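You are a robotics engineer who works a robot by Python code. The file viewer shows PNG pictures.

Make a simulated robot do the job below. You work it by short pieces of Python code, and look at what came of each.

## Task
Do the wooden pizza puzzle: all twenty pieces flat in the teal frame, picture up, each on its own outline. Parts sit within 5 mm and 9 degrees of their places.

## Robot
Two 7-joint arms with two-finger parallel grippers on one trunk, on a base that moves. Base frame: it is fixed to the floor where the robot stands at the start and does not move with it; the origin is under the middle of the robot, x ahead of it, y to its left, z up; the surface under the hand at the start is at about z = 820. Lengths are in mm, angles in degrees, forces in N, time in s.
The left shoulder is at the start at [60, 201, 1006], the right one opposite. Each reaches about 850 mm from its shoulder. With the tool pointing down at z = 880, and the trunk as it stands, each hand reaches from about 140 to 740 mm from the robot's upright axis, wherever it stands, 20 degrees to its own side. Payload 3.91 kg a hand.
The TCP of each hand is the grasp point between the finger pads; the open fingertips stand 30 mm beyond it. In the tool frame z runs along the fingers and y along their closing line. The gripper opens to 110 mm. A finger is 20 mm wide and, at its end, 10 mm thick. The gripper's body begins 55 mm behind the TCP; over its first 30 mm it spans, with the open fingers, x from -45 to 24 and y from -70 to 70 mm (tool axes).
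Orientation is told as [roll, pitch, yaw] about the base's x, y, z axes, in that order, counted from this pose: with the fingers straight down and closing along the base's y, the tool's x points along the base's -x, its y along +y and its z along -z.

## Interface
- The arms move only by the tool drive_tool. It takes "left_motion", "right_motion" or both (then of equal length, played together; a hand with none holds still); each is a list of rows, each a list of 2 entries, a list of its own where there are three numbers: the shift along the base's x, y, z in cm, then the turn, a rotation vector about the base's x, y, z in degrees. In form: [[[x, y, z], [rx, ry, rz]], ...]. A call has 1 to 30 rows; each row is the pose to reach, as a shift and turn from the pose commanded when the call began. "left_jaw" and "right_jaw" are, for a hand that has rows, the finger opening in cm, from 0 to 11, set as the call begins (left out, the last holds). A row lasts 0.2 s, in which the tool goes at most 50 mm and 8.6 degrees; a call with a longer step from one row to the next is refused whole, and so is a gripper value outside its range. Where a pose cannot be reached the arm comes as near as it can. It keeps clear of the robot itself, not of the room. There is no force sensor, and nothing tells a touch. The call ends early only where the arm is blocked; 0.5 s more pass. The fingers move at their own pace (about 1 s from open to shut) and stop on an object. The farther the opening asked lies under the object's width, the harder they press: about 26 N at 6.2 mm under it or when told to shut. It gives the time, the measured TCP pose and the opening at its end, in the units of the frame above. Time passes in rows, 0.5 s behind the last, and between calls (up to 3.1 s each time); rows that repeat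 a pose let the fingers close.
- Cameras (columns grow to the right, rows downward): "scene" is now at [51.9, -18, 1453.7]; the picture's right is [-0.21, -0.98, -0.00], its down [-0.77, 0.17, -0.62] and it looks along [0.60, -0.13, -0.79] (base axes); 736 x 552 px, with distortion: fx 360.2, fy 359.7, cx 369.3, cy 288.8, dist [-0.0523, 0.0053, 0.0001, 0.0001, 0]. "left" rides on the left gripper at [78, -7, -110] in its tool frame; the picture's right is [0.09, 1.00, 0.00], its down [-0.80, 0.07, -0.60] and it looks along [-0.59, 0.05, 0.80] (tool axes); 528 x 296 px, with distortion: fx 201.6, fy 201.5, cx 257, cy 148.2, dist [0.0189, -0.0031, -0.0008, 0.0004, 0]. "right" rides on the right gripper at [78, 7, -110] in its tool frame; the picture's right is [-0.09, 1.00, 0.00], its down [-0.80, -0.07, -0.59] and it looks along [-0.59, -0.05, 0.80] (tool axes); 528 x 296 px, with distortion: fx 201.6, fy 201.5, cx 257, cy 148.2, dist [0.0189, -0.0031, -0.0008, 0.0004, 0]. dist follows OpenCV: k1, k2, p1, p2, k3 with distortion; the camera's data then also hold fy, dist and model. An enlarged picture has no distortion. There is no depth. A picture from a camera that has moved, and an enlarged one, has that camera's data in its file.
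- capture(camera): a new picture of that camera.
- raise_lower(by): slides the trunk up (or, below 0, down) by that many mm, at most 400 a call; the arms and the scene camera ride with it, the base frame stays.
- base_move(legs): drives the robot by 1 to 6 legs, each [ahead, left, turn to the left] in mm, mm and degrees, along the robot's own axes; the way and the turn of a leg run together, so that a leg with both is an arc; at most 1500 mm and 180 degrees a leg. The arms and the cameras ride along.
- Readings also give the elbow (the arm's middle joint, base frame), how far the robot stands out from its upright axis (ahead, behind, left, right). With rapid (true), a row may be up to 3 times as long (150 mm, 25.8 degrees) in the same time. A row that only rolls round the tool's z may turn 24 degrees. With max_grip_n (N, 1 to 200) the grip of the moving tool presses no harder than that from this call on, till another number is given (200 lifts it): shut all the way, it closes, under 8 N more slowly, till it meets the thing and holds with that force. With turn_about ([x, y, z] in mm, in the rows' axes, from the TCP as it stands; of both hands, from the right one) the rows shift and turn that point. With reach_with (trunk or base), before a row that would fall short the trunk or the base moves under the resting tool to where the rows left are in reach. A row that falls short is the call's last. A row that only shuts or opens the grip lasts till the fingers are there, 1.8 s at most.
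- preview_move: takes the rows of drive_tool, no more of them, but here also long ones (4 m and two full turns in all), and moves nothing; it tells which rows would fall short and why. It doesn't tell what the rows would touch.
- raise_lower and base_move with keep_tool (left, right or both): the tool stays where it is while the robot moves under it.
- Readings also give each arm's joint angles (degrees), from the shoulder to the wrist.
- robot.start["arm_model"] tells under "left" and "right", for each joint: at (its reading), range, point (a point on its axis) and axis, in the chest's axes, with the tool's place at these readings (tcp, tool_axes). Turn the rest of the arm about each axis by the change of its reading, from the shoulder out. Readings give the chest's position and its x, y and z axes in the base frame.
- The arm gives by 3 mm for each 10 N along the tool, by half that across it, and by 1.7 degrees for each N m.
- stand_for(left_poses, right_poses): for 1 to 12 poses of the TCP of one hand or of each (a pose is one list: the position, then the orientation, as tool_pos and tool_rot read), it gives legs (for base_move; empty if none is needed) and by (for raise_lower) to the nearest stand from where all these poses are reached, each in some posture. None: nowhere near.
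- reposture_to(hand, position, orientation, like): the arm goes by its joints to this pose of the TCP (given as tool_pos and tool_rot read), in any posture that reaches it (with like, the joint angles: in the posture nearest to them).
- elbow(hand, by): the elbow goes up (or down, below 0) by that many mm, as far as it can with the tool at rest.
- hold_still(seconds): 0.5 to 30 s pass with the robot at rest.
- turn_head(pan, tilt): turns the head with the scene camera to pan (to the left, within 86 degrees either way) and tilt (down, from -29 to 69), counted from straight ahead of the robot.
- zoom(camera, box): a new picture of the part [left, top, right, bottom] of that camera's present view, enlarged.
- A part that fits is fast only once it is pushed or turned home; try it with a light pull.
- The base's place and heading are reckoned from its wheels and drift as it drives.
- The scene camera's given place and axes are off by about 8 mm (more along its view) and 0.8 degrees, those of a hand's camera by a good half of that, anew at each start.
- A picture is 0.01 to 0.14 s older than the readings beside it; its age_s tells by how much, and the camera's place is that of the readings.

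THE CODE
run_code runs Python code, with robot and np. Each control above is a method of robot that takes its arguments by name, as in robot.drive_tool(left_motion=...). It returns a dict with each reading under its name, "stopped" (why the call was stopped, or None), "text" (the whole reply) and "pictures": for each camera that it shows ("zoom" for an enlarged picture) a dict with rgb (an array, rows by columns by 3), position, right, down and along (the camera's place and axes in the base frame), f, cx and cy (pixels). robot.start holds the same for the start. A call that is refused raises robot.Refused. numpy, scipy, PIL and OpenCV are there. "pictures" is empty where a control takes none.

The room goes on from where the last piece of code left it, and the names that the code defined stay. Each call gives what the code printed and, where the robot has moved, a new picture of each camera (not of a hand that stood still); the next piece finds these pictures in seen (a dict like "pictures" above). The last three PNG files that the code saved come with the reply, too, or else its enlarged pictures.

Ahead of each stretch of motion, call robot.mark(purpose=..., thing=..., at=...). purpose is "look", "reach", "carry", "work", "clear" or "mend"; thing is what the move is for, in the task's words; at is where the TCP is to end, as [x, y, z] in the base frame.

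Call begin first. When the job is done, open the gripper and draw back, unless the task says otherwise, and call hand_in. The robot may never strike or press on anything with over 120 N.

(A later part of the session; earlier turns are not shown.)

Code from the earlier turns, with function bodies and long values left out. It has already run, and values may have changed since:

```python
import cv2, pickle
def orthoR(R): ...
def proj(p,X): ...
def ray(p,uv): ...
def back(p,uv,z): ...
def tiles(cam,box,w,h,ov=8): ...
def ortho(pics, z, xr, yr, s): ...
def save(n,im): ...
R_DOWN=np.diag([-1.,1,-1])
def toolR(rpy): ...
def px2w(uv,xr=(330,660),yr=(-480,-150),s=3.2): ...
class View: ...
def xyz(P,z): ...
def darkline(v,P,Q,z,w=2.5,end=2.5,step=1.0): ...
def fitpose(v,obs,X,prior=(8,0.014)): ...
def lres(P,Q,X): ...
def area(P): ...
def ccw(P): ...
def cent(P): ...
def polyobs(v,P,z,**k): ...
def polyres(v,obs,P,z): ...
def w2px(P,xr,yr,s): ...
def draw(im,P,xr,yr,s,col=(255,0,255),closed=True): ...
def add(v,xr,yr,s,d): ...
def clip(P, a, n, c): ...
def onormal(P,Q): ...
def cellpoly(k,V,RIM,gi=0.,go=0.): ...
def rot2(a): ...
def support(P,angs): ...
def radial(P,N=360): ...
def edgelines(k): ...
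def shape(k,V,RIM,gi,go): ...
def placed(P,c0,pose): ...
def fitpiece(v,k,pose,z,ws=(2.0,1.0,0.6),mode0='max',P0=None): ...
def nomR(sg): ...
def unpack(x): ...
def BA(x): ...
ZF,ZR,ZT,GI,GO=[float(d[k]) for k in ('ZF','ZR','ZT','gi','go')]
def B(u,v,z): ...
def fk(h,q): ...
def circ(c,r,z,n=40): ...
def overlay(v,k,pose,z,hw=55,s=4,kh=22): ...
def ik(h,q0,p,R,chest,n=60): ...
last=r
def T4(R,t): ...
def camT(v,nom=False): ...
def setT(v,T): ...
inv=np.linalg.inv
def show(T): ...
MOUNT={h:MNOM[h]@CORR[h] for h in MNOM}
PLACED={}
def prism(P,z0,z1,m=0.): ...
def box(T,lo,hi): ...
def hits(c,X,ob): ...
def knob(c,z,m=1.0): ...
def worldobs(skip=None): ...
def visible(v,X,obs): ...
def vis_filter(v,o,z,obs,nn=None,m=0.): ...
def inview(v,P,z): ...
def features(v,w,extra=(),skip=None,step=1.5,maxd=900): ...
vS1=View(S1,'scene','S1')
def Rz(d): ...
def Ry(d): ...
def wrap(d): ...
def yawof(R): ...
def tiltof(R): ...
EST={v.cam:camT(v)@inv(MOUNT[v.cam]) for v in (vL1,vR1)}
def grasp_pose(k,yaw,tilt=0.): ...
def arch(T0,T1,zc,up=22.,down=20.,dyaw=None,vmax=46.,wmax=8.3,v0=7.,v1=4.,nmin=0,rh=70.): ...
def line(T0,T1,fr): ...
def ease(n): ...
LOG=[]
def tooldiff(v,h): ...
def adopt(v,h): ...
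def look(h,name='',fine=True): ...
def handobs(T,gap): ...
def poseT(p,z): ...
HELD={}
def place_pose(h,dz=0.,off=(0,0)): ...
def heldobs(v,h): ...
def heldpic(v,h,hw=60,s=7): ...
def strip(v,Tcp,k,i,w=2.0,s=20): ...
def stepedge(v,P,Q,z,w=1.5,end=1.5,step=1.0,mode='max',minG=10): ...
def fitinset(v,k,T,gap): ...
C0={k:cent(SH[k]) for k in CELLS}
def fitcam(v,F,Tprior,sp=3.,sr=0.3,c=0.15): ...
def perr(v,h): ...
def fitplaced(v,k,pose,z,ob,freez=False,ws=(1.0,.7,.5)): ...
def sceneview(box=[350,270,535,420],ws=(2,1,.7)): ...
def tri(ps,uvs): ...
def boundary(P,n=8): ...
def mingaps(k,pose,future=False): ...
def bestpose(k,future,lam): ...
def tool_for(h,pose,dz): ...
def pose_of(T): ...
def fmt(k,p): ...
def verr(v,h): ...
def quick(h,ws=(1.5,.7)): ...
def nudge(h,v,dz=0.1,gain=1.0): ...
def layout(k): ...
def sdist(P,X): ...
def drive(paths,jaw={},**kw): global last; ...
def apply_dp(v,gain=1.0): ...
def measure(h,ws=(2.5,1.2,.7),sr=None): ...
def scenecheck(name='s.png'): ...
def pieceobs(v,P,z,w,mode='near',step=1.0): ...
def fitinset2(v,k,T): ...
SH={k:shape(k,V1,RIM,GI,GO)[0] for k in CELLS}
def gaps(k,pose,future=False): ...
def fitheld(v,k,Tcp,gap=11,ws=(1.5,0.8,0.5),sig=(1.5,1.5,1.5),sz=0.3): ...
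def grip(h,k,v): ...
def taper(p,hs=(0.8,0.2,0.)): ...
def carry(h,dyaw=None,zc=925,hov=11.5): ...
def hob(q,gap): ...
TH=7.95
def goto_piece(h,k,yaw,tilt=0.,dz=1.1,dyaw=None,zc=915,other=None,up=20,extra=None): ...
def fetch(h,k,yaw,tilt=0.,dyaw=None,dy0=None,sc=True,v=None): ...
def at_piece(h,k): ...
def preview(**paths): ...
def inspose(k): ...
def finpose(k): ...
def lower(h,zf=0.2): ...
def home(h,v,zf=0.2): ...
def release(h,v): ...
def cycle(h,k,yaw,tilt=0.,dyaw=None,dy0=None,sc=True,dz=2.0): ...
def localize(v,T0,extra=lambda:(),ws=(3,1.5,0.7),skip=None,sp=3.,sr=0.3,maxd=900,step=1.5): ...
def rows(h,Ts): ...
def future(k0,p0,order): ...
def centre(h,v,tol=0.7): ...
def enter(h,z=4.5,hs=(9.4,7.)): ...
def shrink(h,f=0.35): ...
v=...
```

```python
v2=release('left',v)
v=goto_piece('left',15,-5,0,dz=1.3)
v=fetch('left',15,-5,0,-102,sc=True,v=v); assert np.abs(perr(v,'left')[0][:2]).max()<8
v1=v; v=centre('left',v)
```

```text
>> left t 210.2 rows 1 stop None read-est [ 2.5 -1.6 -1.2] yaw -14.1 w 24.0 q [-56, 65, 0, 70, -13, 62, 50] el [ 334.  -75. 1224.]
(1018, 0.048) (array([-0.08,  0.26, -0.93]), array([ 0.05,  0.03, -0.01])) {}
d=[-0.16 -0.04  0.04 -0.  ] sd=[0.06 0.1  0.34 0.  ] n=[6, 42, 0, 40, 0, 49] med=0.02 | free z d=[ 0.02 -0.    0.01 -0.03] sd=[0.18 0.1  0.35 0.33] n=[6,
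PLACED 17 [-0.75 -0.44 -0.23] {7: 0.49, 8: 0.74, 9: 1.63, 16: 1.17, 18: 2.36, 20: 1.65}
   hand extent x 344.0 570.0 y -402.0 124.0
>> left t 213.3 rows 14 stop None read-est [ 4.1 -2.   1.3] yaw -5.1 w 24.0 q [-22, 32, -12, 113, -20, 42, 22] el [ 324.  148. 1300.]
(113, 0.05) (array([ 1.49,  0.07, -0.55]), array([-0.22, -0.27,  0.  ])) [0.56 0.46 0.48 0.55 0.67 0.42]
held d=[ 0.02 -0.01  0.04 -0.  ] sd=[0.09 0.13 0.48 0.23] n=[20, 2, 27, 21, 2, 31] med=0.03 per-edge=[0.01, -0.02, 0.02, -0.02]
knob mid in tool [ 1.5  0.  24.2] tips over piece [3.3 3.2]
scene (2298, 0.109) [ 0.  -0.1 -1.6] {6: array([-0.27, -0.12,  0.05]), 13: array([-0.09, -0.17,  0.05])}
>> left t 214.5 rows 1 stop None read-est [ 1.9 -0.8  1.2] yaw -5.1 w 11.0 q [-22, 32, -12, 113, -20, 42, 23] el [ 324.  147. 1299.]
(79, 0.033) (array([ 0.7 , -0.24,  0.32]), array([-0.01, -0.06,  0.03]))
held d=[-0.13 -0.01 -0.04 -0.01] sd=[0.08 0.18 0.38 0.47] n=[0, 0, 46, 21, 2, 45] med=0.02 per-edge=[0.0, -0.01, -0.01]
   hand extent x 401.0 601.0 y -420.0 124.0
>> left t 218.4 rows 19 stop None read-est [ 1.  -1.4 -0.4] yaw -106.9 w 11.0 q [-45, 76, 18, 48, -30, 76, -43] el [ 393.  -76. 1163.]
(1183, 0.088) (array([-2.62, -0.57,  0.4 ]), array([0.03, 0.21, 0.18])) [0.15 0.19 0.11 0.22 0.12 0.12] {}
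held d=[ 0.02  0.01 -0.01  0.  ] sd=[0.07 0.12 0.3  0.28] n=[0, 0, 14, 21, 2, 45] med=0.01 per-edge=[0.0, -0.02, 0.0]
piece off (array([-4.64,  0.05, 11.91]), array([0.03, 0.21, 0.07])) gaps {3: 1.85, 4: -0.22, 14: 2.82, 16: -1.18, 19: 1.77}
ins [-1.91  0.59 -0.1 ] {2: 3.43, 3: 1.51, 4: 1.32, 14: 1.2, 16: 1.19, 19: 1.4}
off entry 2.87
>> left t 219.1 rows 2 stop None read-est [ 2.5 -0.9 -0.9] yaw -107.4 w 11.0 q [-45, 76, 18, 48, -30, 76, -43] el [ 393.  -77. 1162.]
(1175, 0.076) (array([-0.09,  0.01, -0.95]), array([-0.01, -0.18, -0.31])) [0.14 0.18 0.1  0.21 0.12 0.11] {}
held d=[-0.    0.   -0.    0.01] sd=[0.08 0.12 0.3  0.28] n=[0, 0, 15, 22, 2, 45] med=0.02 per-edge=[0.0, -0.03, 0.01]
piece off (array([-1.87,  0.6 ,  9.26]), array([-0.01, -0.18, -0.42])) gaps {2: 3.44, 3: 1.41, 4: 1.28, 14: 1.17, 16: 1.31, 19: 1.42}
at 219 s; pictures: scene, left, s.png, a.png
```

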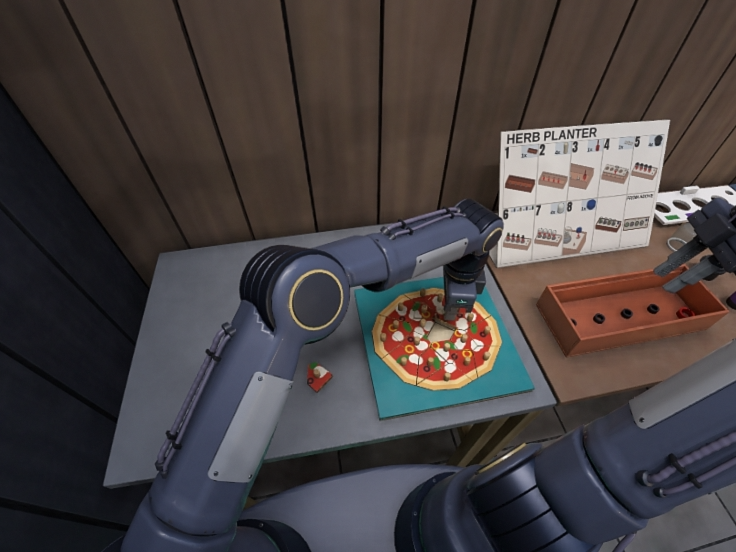

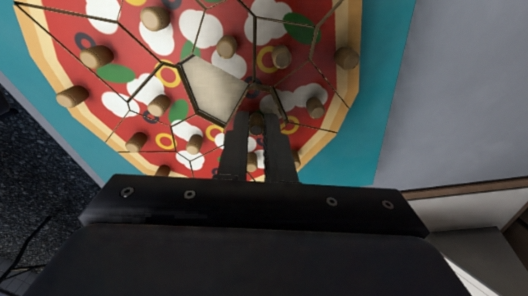

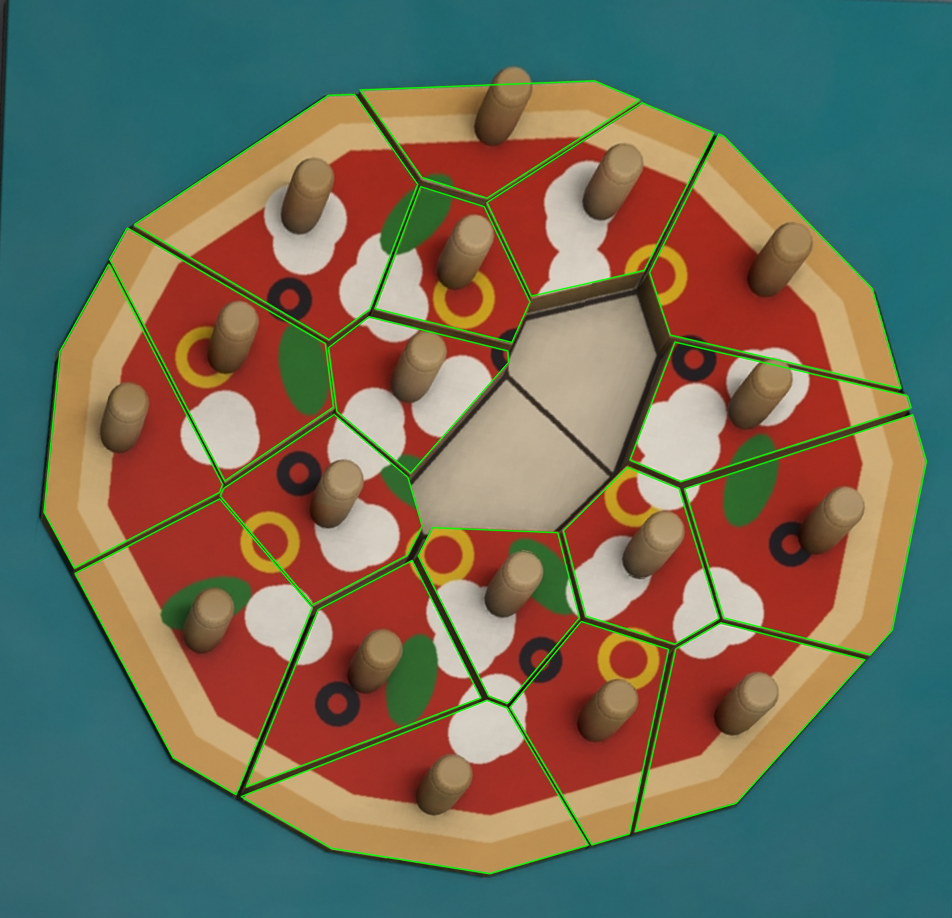

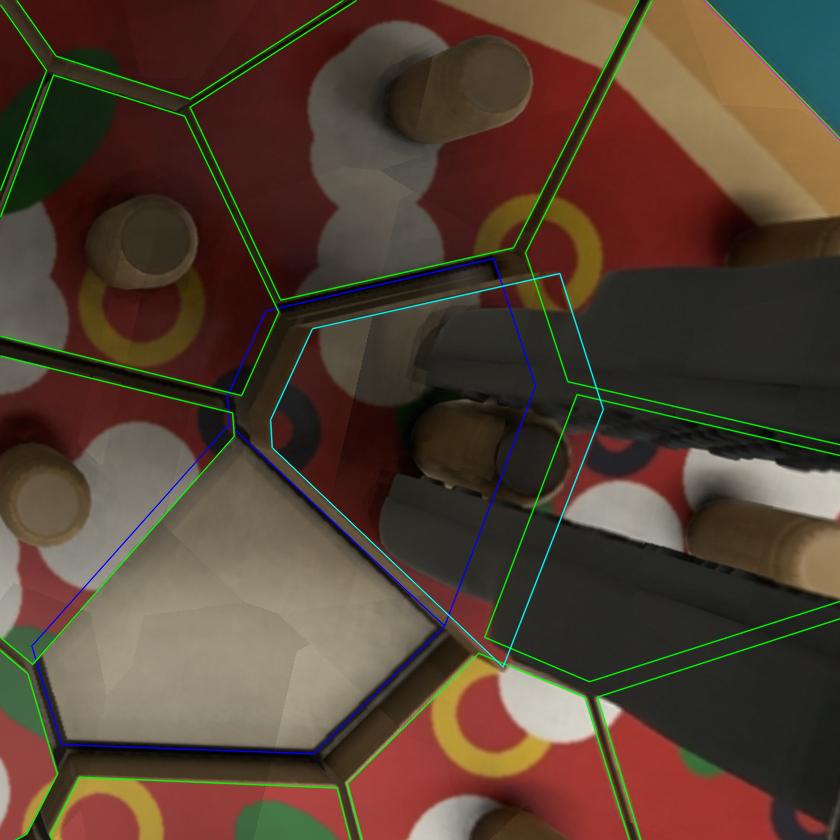

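```python
v=enter('left',hs=(7.5,))
if v.ok:
    _fp=finpose
    def finpose(k):
        p=_fp(k)
        return dict(c=p['c']+[0.2,-0.55],a=p['a']) if k==15 else p
    v=home('left',v)
    print(future(15,pose_of(camT(v)@HELD['left'][1]),[20])); print(future(15,v.fin,[20]))
```

```text
ins [-1.89  0.62 -0.11] {2: 3.4, 3: 1.52, 4: 1.35, 14: 1.2, 16: 1.22, 19: 1.4}
>> left t 219.9 rows 3 stop None read-est [ 2.8 -0.5  0.3] yaw -106.9 w 11.0 q [-45, 76, 17, 48, -30, 75, -43] el [ 393.  -79. 1157.]
(1166, 0.076) (array([0.37, 0.21, 0.31]), array([ 0.05, -0.16,  0.16])) [0.14 0.17 0.1  0.21 0.12 0.11] {}
held d=[ 0.   -0.   -0.01  0.01] sd=[0.08 0.12 0.3  0.28] n=[0, 0, 15, 20, 2, 45] med=0.01 per-edge=[0.0, -0.02, 0.01]
piece off (array([-1.42,  0.86,  4.82]), array([ 0.05, -0.16,  0.05])) gaps {2: 2.85, 3: 1.63, 4: 1.68, 14: 0.82, 16: 1.68, 19: 1.19}
entered True
fin [ 0.88 -0.39 -0.  ] {2: 0.9, 3: -0.27, 4: 1.35, 14: 1.01, 16: 3.05, 19: 2.59}
>> left t 221.0 rows 4 stop None read-est [ 2.5 -1.2  0.7] yaw -106.9 w 11.0 q [-45, 78, 17, 46, -30, 76, -43] el [ 395.  -82. 1155.]
(1121, 0.073) (array([-0.52, -0.53,  0.82]), array([0.21, 0.36, 0.06])) [0.13 0.17 0.1  0.21 0.11 0.12] {}
held d=[0.01 0.   0.01 0.01] sd=[0.08 0.12 0.3  0.28] n=[0, 0, 15, 20, 2, 45] med=0.02 per-edge=[0.04, -0.03, 0.01]
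piece off (array([ 0.16, -0.79,  1.04]), array([0.21, 0.36, 0.07])) gaps {2: 1.69, 3: -0.33, 4: 0.68, 14: 1.7, 16: 2.34, 19: 2.96}
max corner off 0.85
[(20, 1.15, 0.3)]
[(20, 1.17, 0.3)]
at 221 s; pictures: scene, left, a.png, b.png
```

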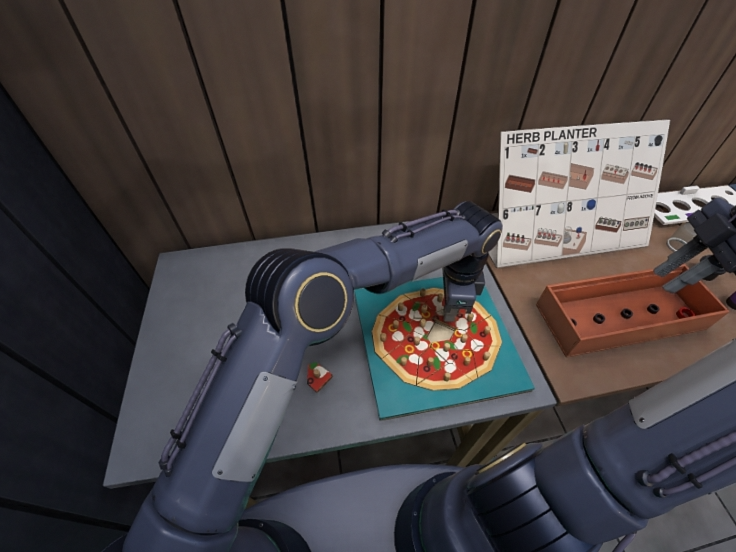

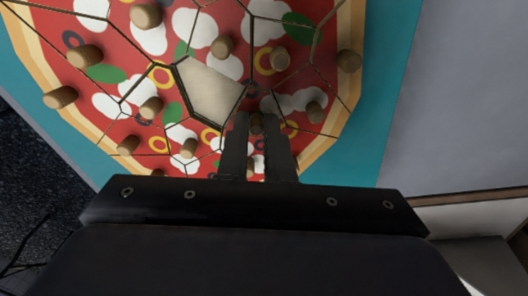

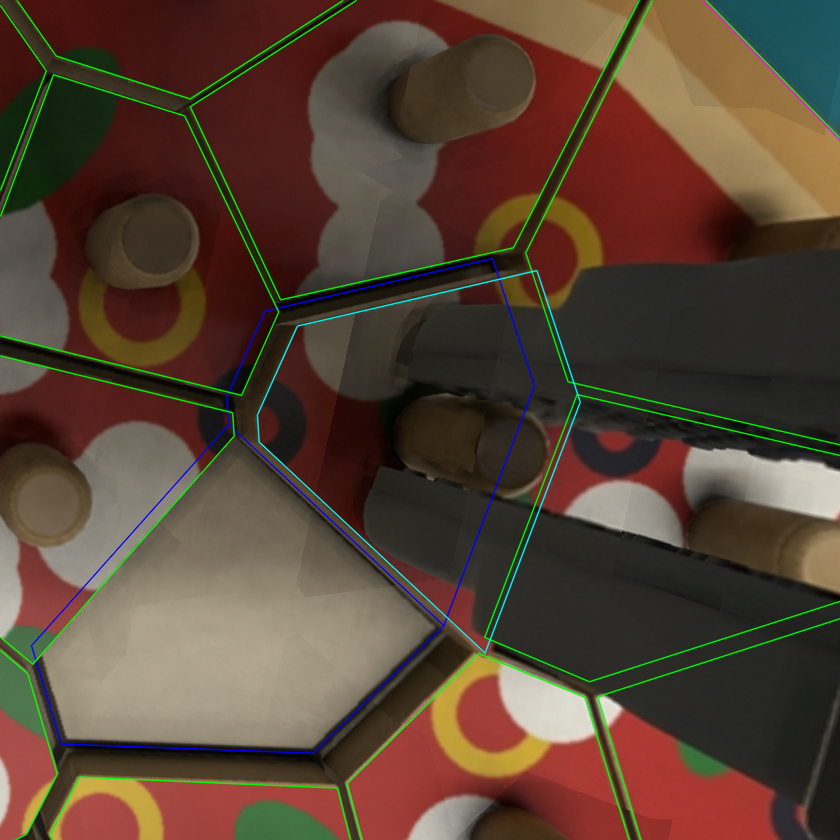

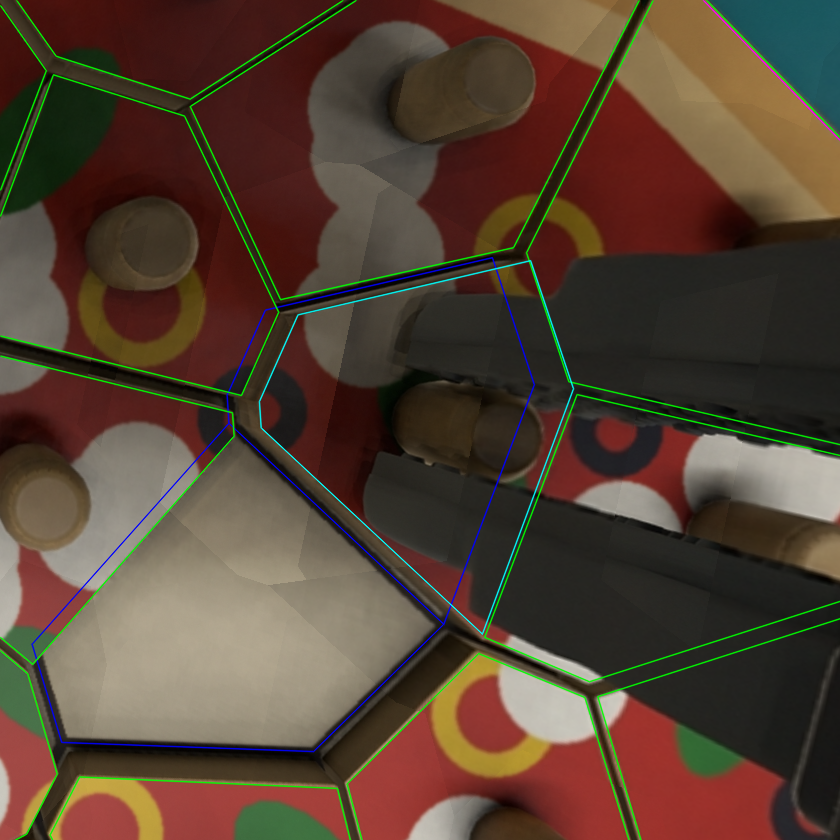

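```python
v2=release('left',v)
v=goto_piece('left',20,-100,0,dz=1.3)
v=fetch('left',20,-100,0,98,sc=True,v=v); assert np.abs(perr(v,'left')[0][:2]).max()<8
v=centre('left',v)
```

```text
>> left t 222.2 rows 3 stop None read-est [ 3.  -0.5  0.1] yaw -107.0 w 23.8 q [-45, 78, 17, 47, -30, 76, -43] el [ 396.  -80. 1154.]
(1104, 0.074) (array([ 0.08,  0.14, -0.09]), array([-0.05, -0.33, -0.02])) {}
d=[0.29 0.13 0.04 0.  ] sd=[0.13 0.1  0.6  0.  ] n=[19, 1, 3, 20, 2, 33] med=0.04 | free z d=[0.14 0.3  0.04 0.64] sd=[0.17 0.28 0.57 0.56] n=[19, 1,
PLACED 15 [ 0.45 -0.66  0.12] {2: 1.38, 3: -0.22, 4: 0.94, 14: 1.43, 16: 2.63, 19: 2.86, 20: 1.74}
   hand extent x 382.0 600.0 y -422.0 40.0
>> left t 225.1 rows 12 stop None read-est [ 1.9  0.3 -2.2] yaw -100.1 w 23.8 q [-24, 38, 12, 114, -34, 46, -39] el [ 354.  126. 1281.]
(62, 0.032) (array([ 1.  ,  0.98, -2.13]), array([ 0.06, -0.08, -0.07])) [0.81 0.6  0.7  0.92 0.93 0.81]
held d=[-0.   -0.01  0.    0.02] sd=[0.12 0.07 0.26 0.2 ] n=[36, 26, 34, 23, 67] med=0.03 per-edge=[-0.01, 0.01, 0.01, 0.0, 0.0]
knob mid in tool [-1.2 -0.9 22.6] tips over piece [1.7 1.7]
scene (2461, 0.119) [ 1.3 -0.6 -2.5] {1: array([ 0.01, -0.17, -0.05]), 3: array([ 0.03, -0.23, -0.08]), 4: array([ 0.27, -0.04,  0.06]), 5: array([0.23, 0.23, 0.02]), 6: array([-0.09, -0.06,  0.17]), 8: array([-0.21, -0.01, -0.24]), 9: array([ 0.08, -0.35,  0.18]), 10: array([-0.04, -0.21,  0.04]), 11: array([0.05, 0.16, 0.05]), 12: array([ 0.1 , -0.18, -0.01]), 13: array([-0.17, -0.4 ,  0.01]), 14: array([ 0.04, -0.22,  0.16]), 17: array([ 0.29, -0.12,  0.1 ]), 18: array([ 0.2 , -0.15, -0.03]), 19: array([ 0.02, -0.23, -0.06])}
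>> left t 225.9 rows 1 stop None read-est [ 1.2 -0.2  0.3] yaw -100.3 w 11.1 q [-23, 38, 12, 114, -34, 46, -39] el [ 354.  126. 1280.]
(0, 9) (array([0., 0., 0.]), array([0., 0., 0.]))
held d=[ 0.76  0.91 -0.26 -0.6 ] sd=[0.14 0.06 0.18 0.24] n=[47, 17, 20, 23, 70] med=0.04 per-edge=[-0.03, -0.05, -0.08, -0.0, -0.06]
   hand extent x 376.0 558.0 y -398.0 41.0
>> left t 229.7 rows 18 stop None read-est [ 2.5 -0.9  3. ] yaw -0.9 w 11.1 q [-55, 68, -4, 62, -8, 66, 57] el [ 340.  -83. 1216.]
(1402, 0.058) (array([-0.68,  0.24,  2.23]), array([-0.17, -0.08,  0.05])) [0.15 0.13 0.08 0.09 0.17 0.11] {}
held d=[ 0.06 -0.02  0.01 -0.18] sd=[0.11 0.06 0.17 0.19] n=[47, 17, 19, 23, 68] med=0.04 per-edge=[-0.03, -0.03, -0.06, -0.01, -0.05]
piece off (array([-0.62, -0.18, 13.56]), array([-0.17, -0.08,  0.19])) gaps {4: 2.15, 15: 2.13, 16: 1.33, 17: 0.84, 18: 2.19, 19: 1.44}
ins [-0.05 -0.3   0.13] {4: 1.81, 15: 1.64, 16: 1.62, 17: 1.44, 18: 2.48, 19: 1.13}
off entry 0.57
at 230 s; pictures: scene, left, s.png, a.png
```

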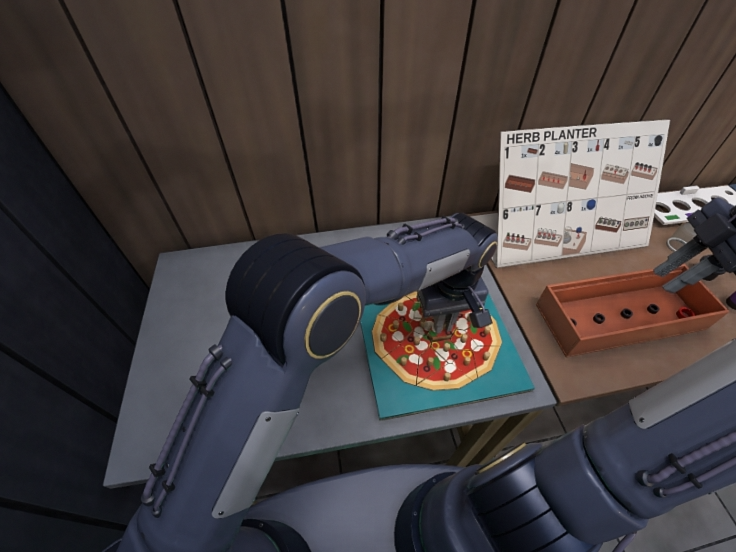

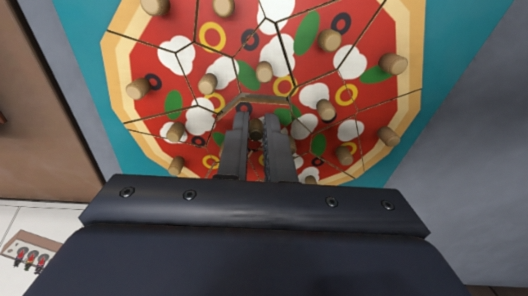

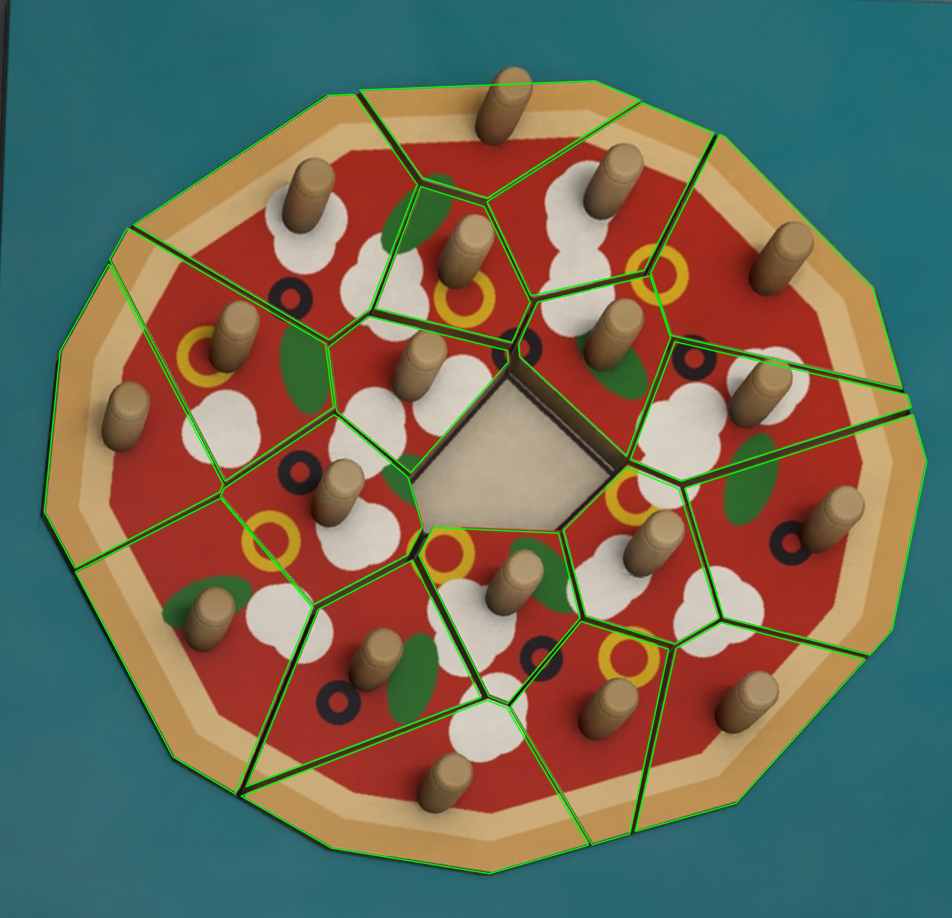

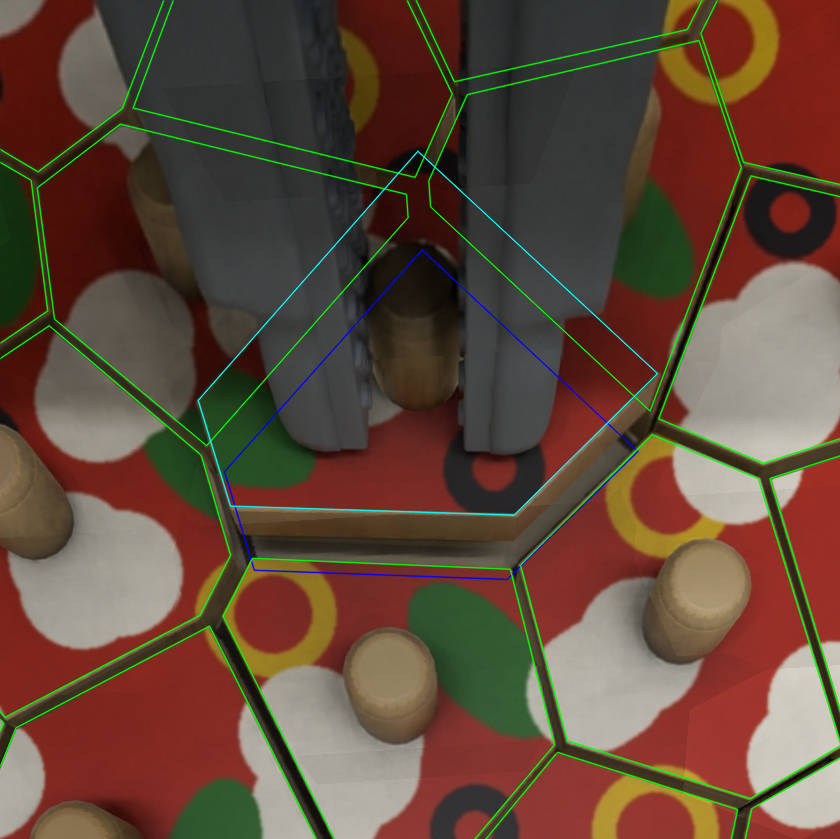

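```python
v=enter('left',hs=(11.5,9.4,7.))
if v.ok: v=home('left',v,zf=0.0)
```

```text
ins [-0.08 -0.29  0.15] {4: 1.83, 15: 1.67, 16: 1.61, 17: 1.41, 18: 2.46, 19: 1.15}
>> left t 231.0 rows 5 stop None read-est [ 1.9 -1.7  0.6] yaw -1.0 w 11.1 q [-55, 68, -4, 63, -8, 65, 57] el [ 338.  -85. 1210.]
(1319, 0.053) (array([-0.64, -0.61,  0.03]), array([-0.18, -0.07,  0.01])) [0.14 0.12 0.08 0.09 0.17 0.11] {}
held d=[ 0.05 -0.    0.   -0.11] sd=[0.11 0.06 0.17 0.19] n=[47, 16, 21, 23, 68] med=0.04 per-edge=[-0.03, -0.01, -0.05, 0.02, -0.05]
piece off (array([-0.63, -1.  ,  4.42]), array([-0.18, -0.07,  0.16])) gaps {4: 1.54, 15: 1.59, 16: 0.72, 17: 0.92, 18: 2.99, 19: 2.04}
entered True
fin [-0.13 -0.17  0.01] {4: 2.01, 15: 1.74, 16: 1.61, 17: 1.45, 18: 2.34, 19: 1.03}
>> left t 232.1 rows 4 stop None read-est [ 2.3 -0.6  0.7] yaw -1.0 w 11.1 q [-55, 69, -5, 62, -9, 65, 57] el [ 342.  -88. 1208.]
(1324, 0.051) (array([ 0.22,  0.29, -0.12]), array([ 0.33, -0.14,  0.14])) [0.14 0.12 0.08 0.09 0.17 0.11] {}
held d=[ 0.02 -0.04  0.13  0.03] sd=[0.11 0.06 0.18 0.2 ] n=[47, 17, 21, 23, 68] med=0.04 per-edge=[-0.01, 0.01, -0.08, 0.04, -0.03]
piece off (array([ 0.19,  0.28, -0.08]), array([ 0.33, -0.14,  0.28])) gaps {4: 2.33, 15: 1.79, 16: 2.23, 17: 1.64, 18: 2.0, 19: 0.53}
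max corner off 0.67
at 232 s; pictures: scene, left, a.png, b.png
```

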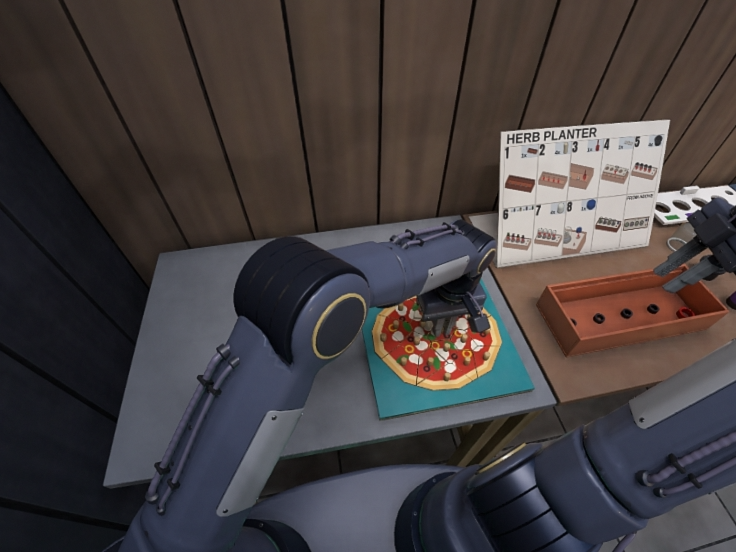

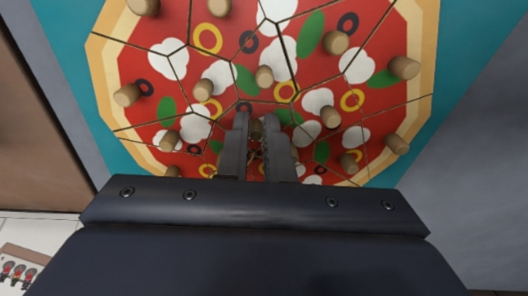

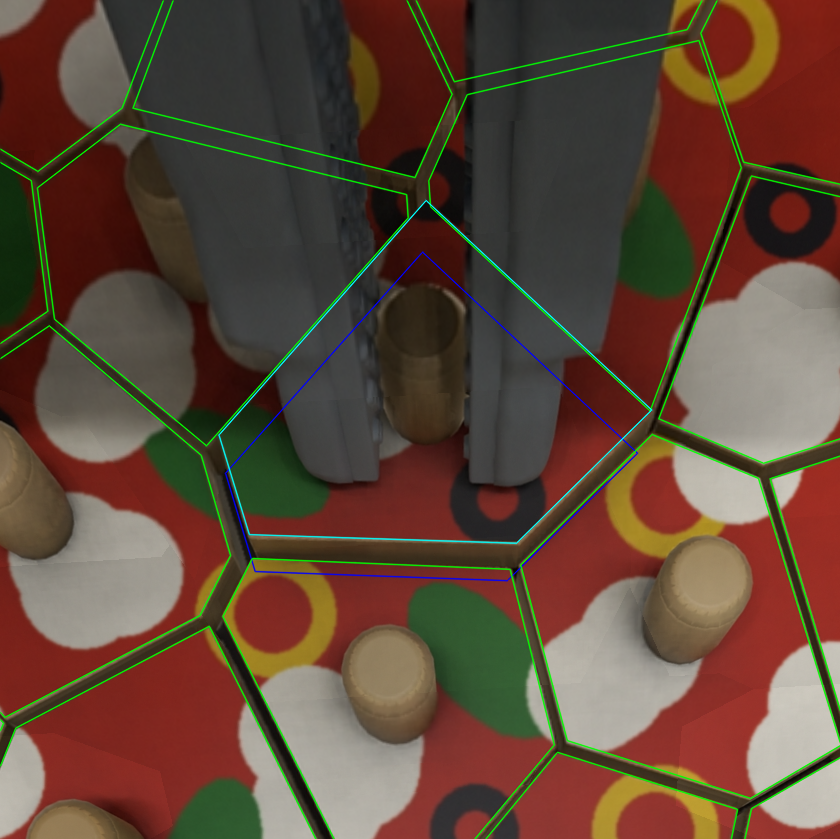

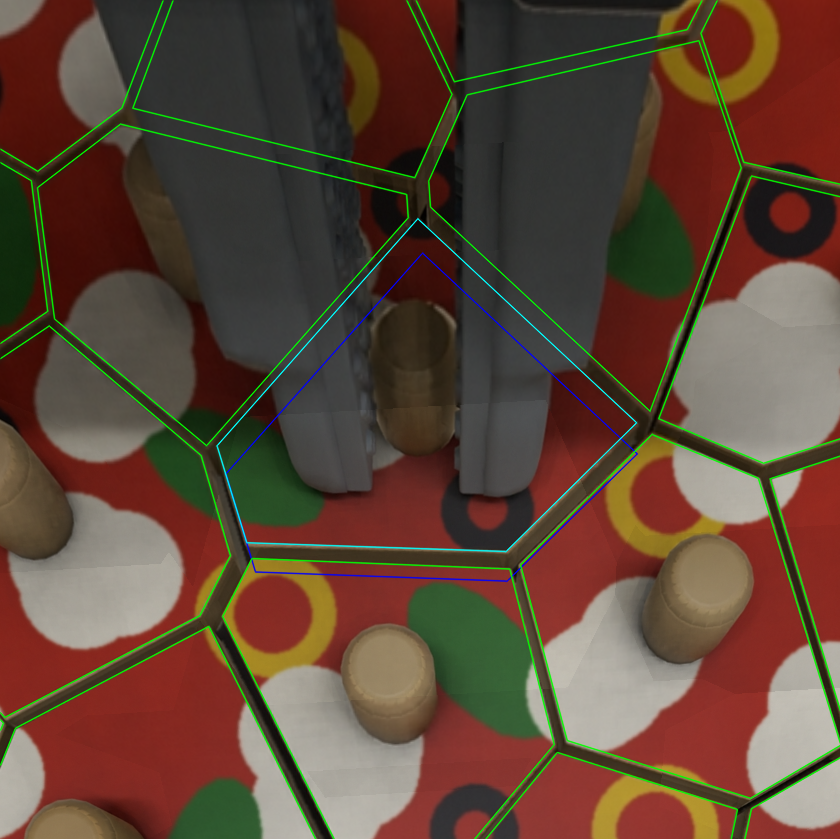

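```python
v2=release('left',v)
END=T4(Rz(-20)@R_DOWN,[480,-20,1040.])
p=arch(EST['left'],END,1040,up=26,down=0.01,rh=150); t=preview(left=p); assert t.startswith('every'),t
robot.mark(purpose='clear',thing='pizza puzzle',at=END[:3,3].round().tolist())
drive(dict(left=p))
vs=View(tiles('scene',[345,265,545,425],108,81,6),'scene','S')
vl=View(tiles('left',[0,0,240,190],88,49,5),'left','L')
# locate each camera by the frame's outer edges and the pieces, frame weighted in
def loc_all(q,T0,ex):
    r=localize(q,T0,ex,ws=(2.5,1.5,1.0,.7),sp=2,sr=.2)
    e=[np.median(lres(f[1],f[2],q.back(f[4],f[3])[:,:2])) for f in q.F if f[0]=='out']
    print(q.name,r,'outer edge residuals',np.round(e,2),(q.t-T0[:3,3]).round(1))
loc_all(vs,camT(vS1),lambda:()); loc_all(vl,EST['left']@MOUNT['left'],lambda:handobs(camT(vl)@inv(MOUNT['left']),24))
for k in sorted(PLACED):
    o=[]
    for q in (vs,vl):
        ob=[knob(p_['c'],ZF+TH) for p_ in PLACED.values()]+(handobs(camT(vl)@inv(MOUNT['left']),24) if q is vl else [])
        try: o.append(fmt(k,fitplaced(q,k,PLACED[k],ZF+TH,ob,ws=(.7,.5))[0]))
        except Exception as e_: o.append(None)
    print(k,fmt(k,PLACED[k]),o)
save('s.png',vs.ortho(ZF+TH,(330,660),(-480,-150),3.2)); save('l.png',vl.ortho(ZF+TH,(330,660),(-480,-150),3.2))
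z=robot.zoom(camera='right',box=[205,105,325,180])['pictures']['zoom']; save('r.png',cv2.resize(z['rgb'],None,fx=2,fy=2,interpolation=cv2.INTER_CUBIC))
```

```text
>> left t 232.9 rows 1 stop None read-est [ 2.2 -1.2 -0.7] yaw -1.0 w 24.1 q [-55, 69, -5, 62, -9, 65, 57] el [ 341.  -87. 1210.]
(1290, 0.049) (array([ 0.29, -0.35, -0.81]), array([0.04, 0.04, 0.  ])) {}
d=[-0.14 -0.57  0.36 -0.  ] sd=[0.05 0.08 0.25 0.  ] n=[28, 30, 17, 19, 69] med=0.03 | free z d=[ 0.06 -0.   -0.   -0.13] sd=[0.16 0.08 0.25 0.33] n=[29
PLACED 20 [ 0.06 -0.29  0.64] {4: 1.76, 15: 1.36, 16: 1.76, 17: 1.37, 18: 2.48, 19: 0.93}
   hand extent x 370.0 552.0 y -398.0 54.0
>> left t 235.9 rows 13 stop None read-est [ 3.7 -1.5  0.8] yaw -19.9 w 24.1 q [-37, 18, -6, 99, -16, 75, 18] el [ 245.  165. 1328.]
S (2719, 0.089) outer edge residuals [0.1  0.06 0.09 0.  ] [-0.5 -0.7  0.3]
L (2226, 0.076) outer edge residuals [0.11 0.07 0.  ] [2.1 0.6 1.4]
1 [ 0.71 -0.26 -0.19] [array([ 0.69, -0.11, -0.13]), array([ 1.11, -0.17, -0.04])]
2 [ 0.52  0.89 -0.39] [array([ 0.46,  1.09, -0.32]), array([0.73, 0.83, 0.08])]
3 [0.71 0.47 0.1 ] [array([0.73, 0.64, 0.25]), array([ 0.8 ,  0.39, -0.02])]
4 [ 0.21 -0.73 -0.18] [array([ 0.33, -0.71, -0.2 ]), array([ 0.26, -0.56, -0.14])]
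5 [-0.57 -0.66  0.06] [array([-0.51, -0.59,  0.14]), array([-0.82, -0.57,  0.1 ])]
6 [-0.61 -0.22 -0.12] [array([-0.52, -0.33, -0.13]), array([-0.58, -0.34, -0.26])]
7 [-0.79 -0.    0.34] [array([-0.83, -0.02, -0.  ]), array([-0.81, -0.06,  0.28])]
8 [-0.46 -0.67 -0.02] [array([-0.59, -0.58,  0.34]), array([-0.62, -0.56,  0.38])]
9 [-0.86  0.25 -0.21] [array([-0.73,  0.21, -0.37]), array([-0.74,  0.27, -0.23])]
10 [-0.25  0.41 -0.39] [array([-0.17,  0.55, -0.28]), array([-0.42,  0.58, -0.35])]
11 [ 0.18 -0.28 -0.13] [array([ 0.26, -0.21, -0.27]), array([ 0.3 , -0.15, -0.16])]
12 [-0.09  0.23 -0.09] [array([-0.21,  0.58, -0.08]), array([0.21, 0.23, 0.12])]
13 [-0.16 -0.21 -0.32] [array([-0.29, -0.18, -0.31]), array([-0.02, -0.21, -0.36])]
14 [-0.29  0.13  0.18] [array([-0.4 ,  0.09,  0.05]), array([-0.34,  0.08, -0.27])]
15 [ 0.45 -0.67  0.16] [array([ 0.34, -0.57,  0.27]), array([ 0.56, -0.71,  0.3 ])]
16 [-0.53 -0.75  0.41] [array([-0.55, -0.9 ,  0.39]), array([-0.48, -0.78,  0.25])]
17 [-0.68 -0.55 -0.23] [array([-0.73, -0.49, -0.08]), array([-0.81, -0.52, -0.59])]
18 [-0.85  1.06 -0.46] [array([-0.83,  1.19, -0.38]), array([-0.81,  1.04, -0.43])]
19 [-1.17  0.92  0.18] [array([-1.25,  0.93, -0.15]), array([-1.08,  0.88,  0.15])]
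20 [ 0.06 -0.29  0.64] [array([ 0.03, -0.26,  0.64]), array([ 0.21, -0.38,  0.67])]
at 236 s; pictures: scene, left, s.png, l.png, r.png
```

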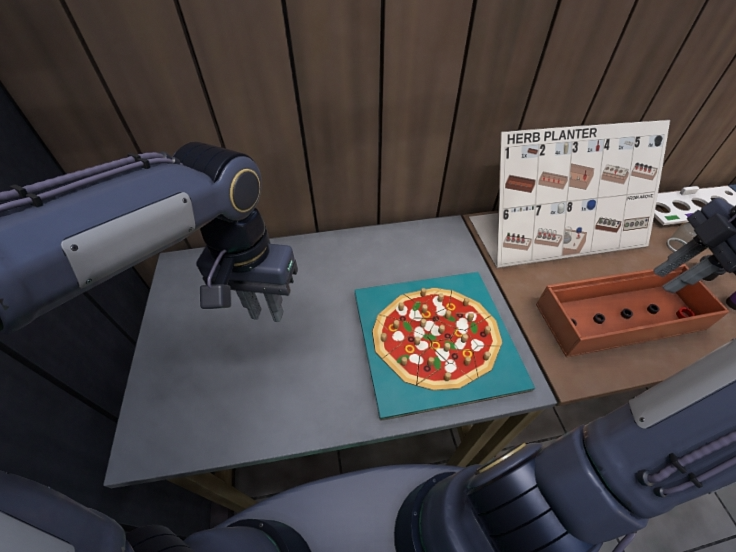

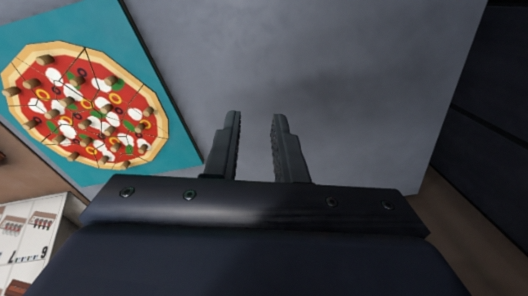

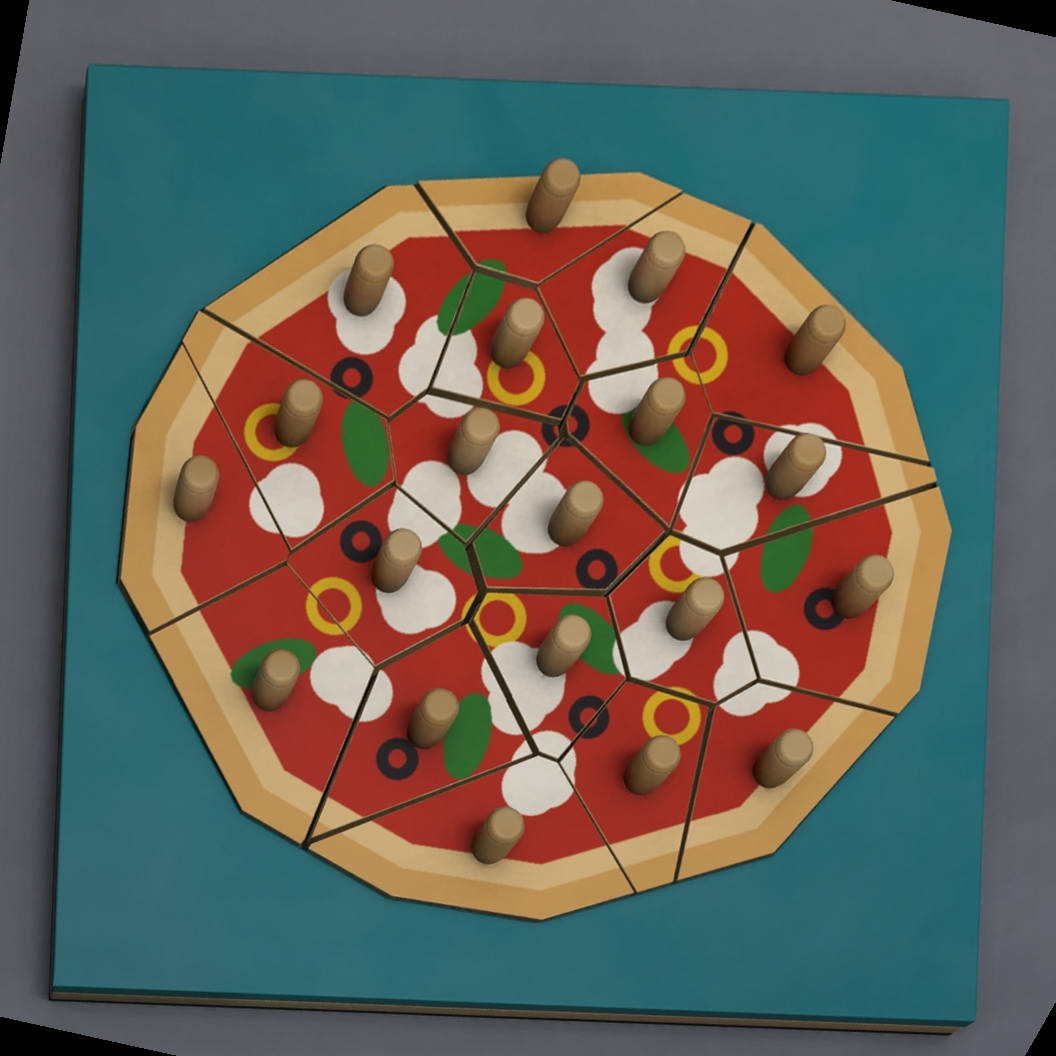

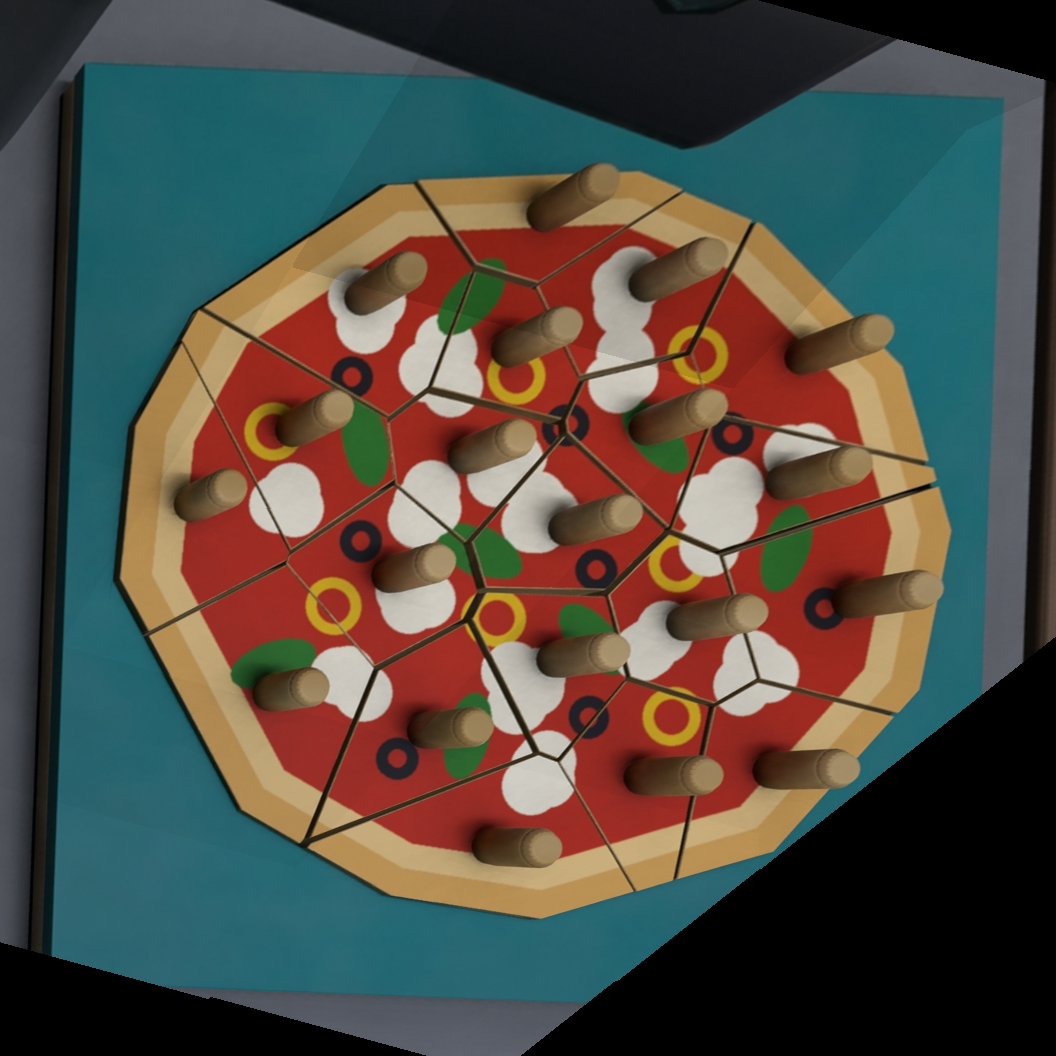

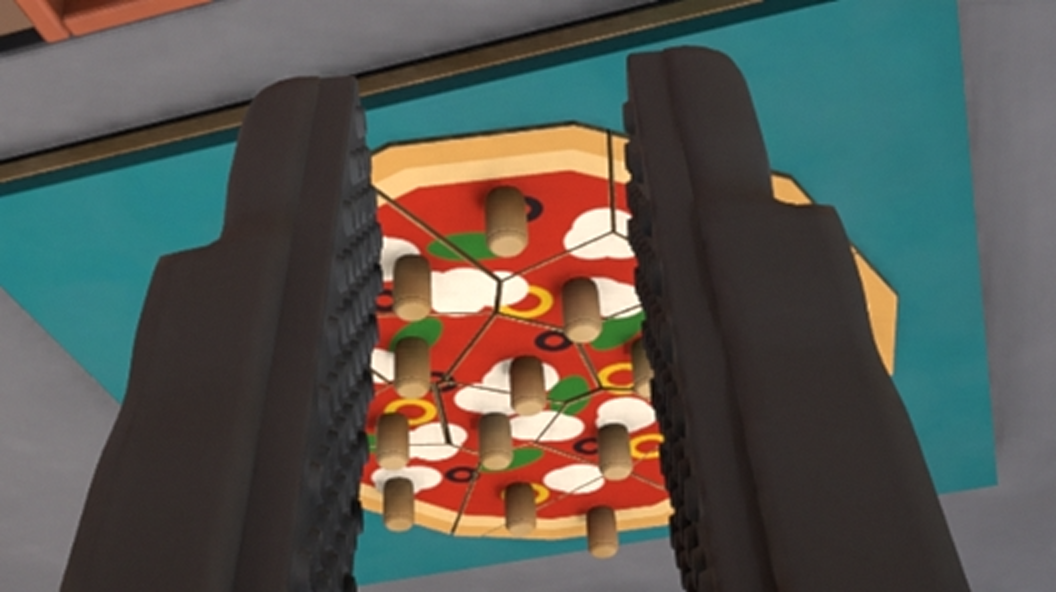

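Request:
hand_in()

```text
Handed in.
```

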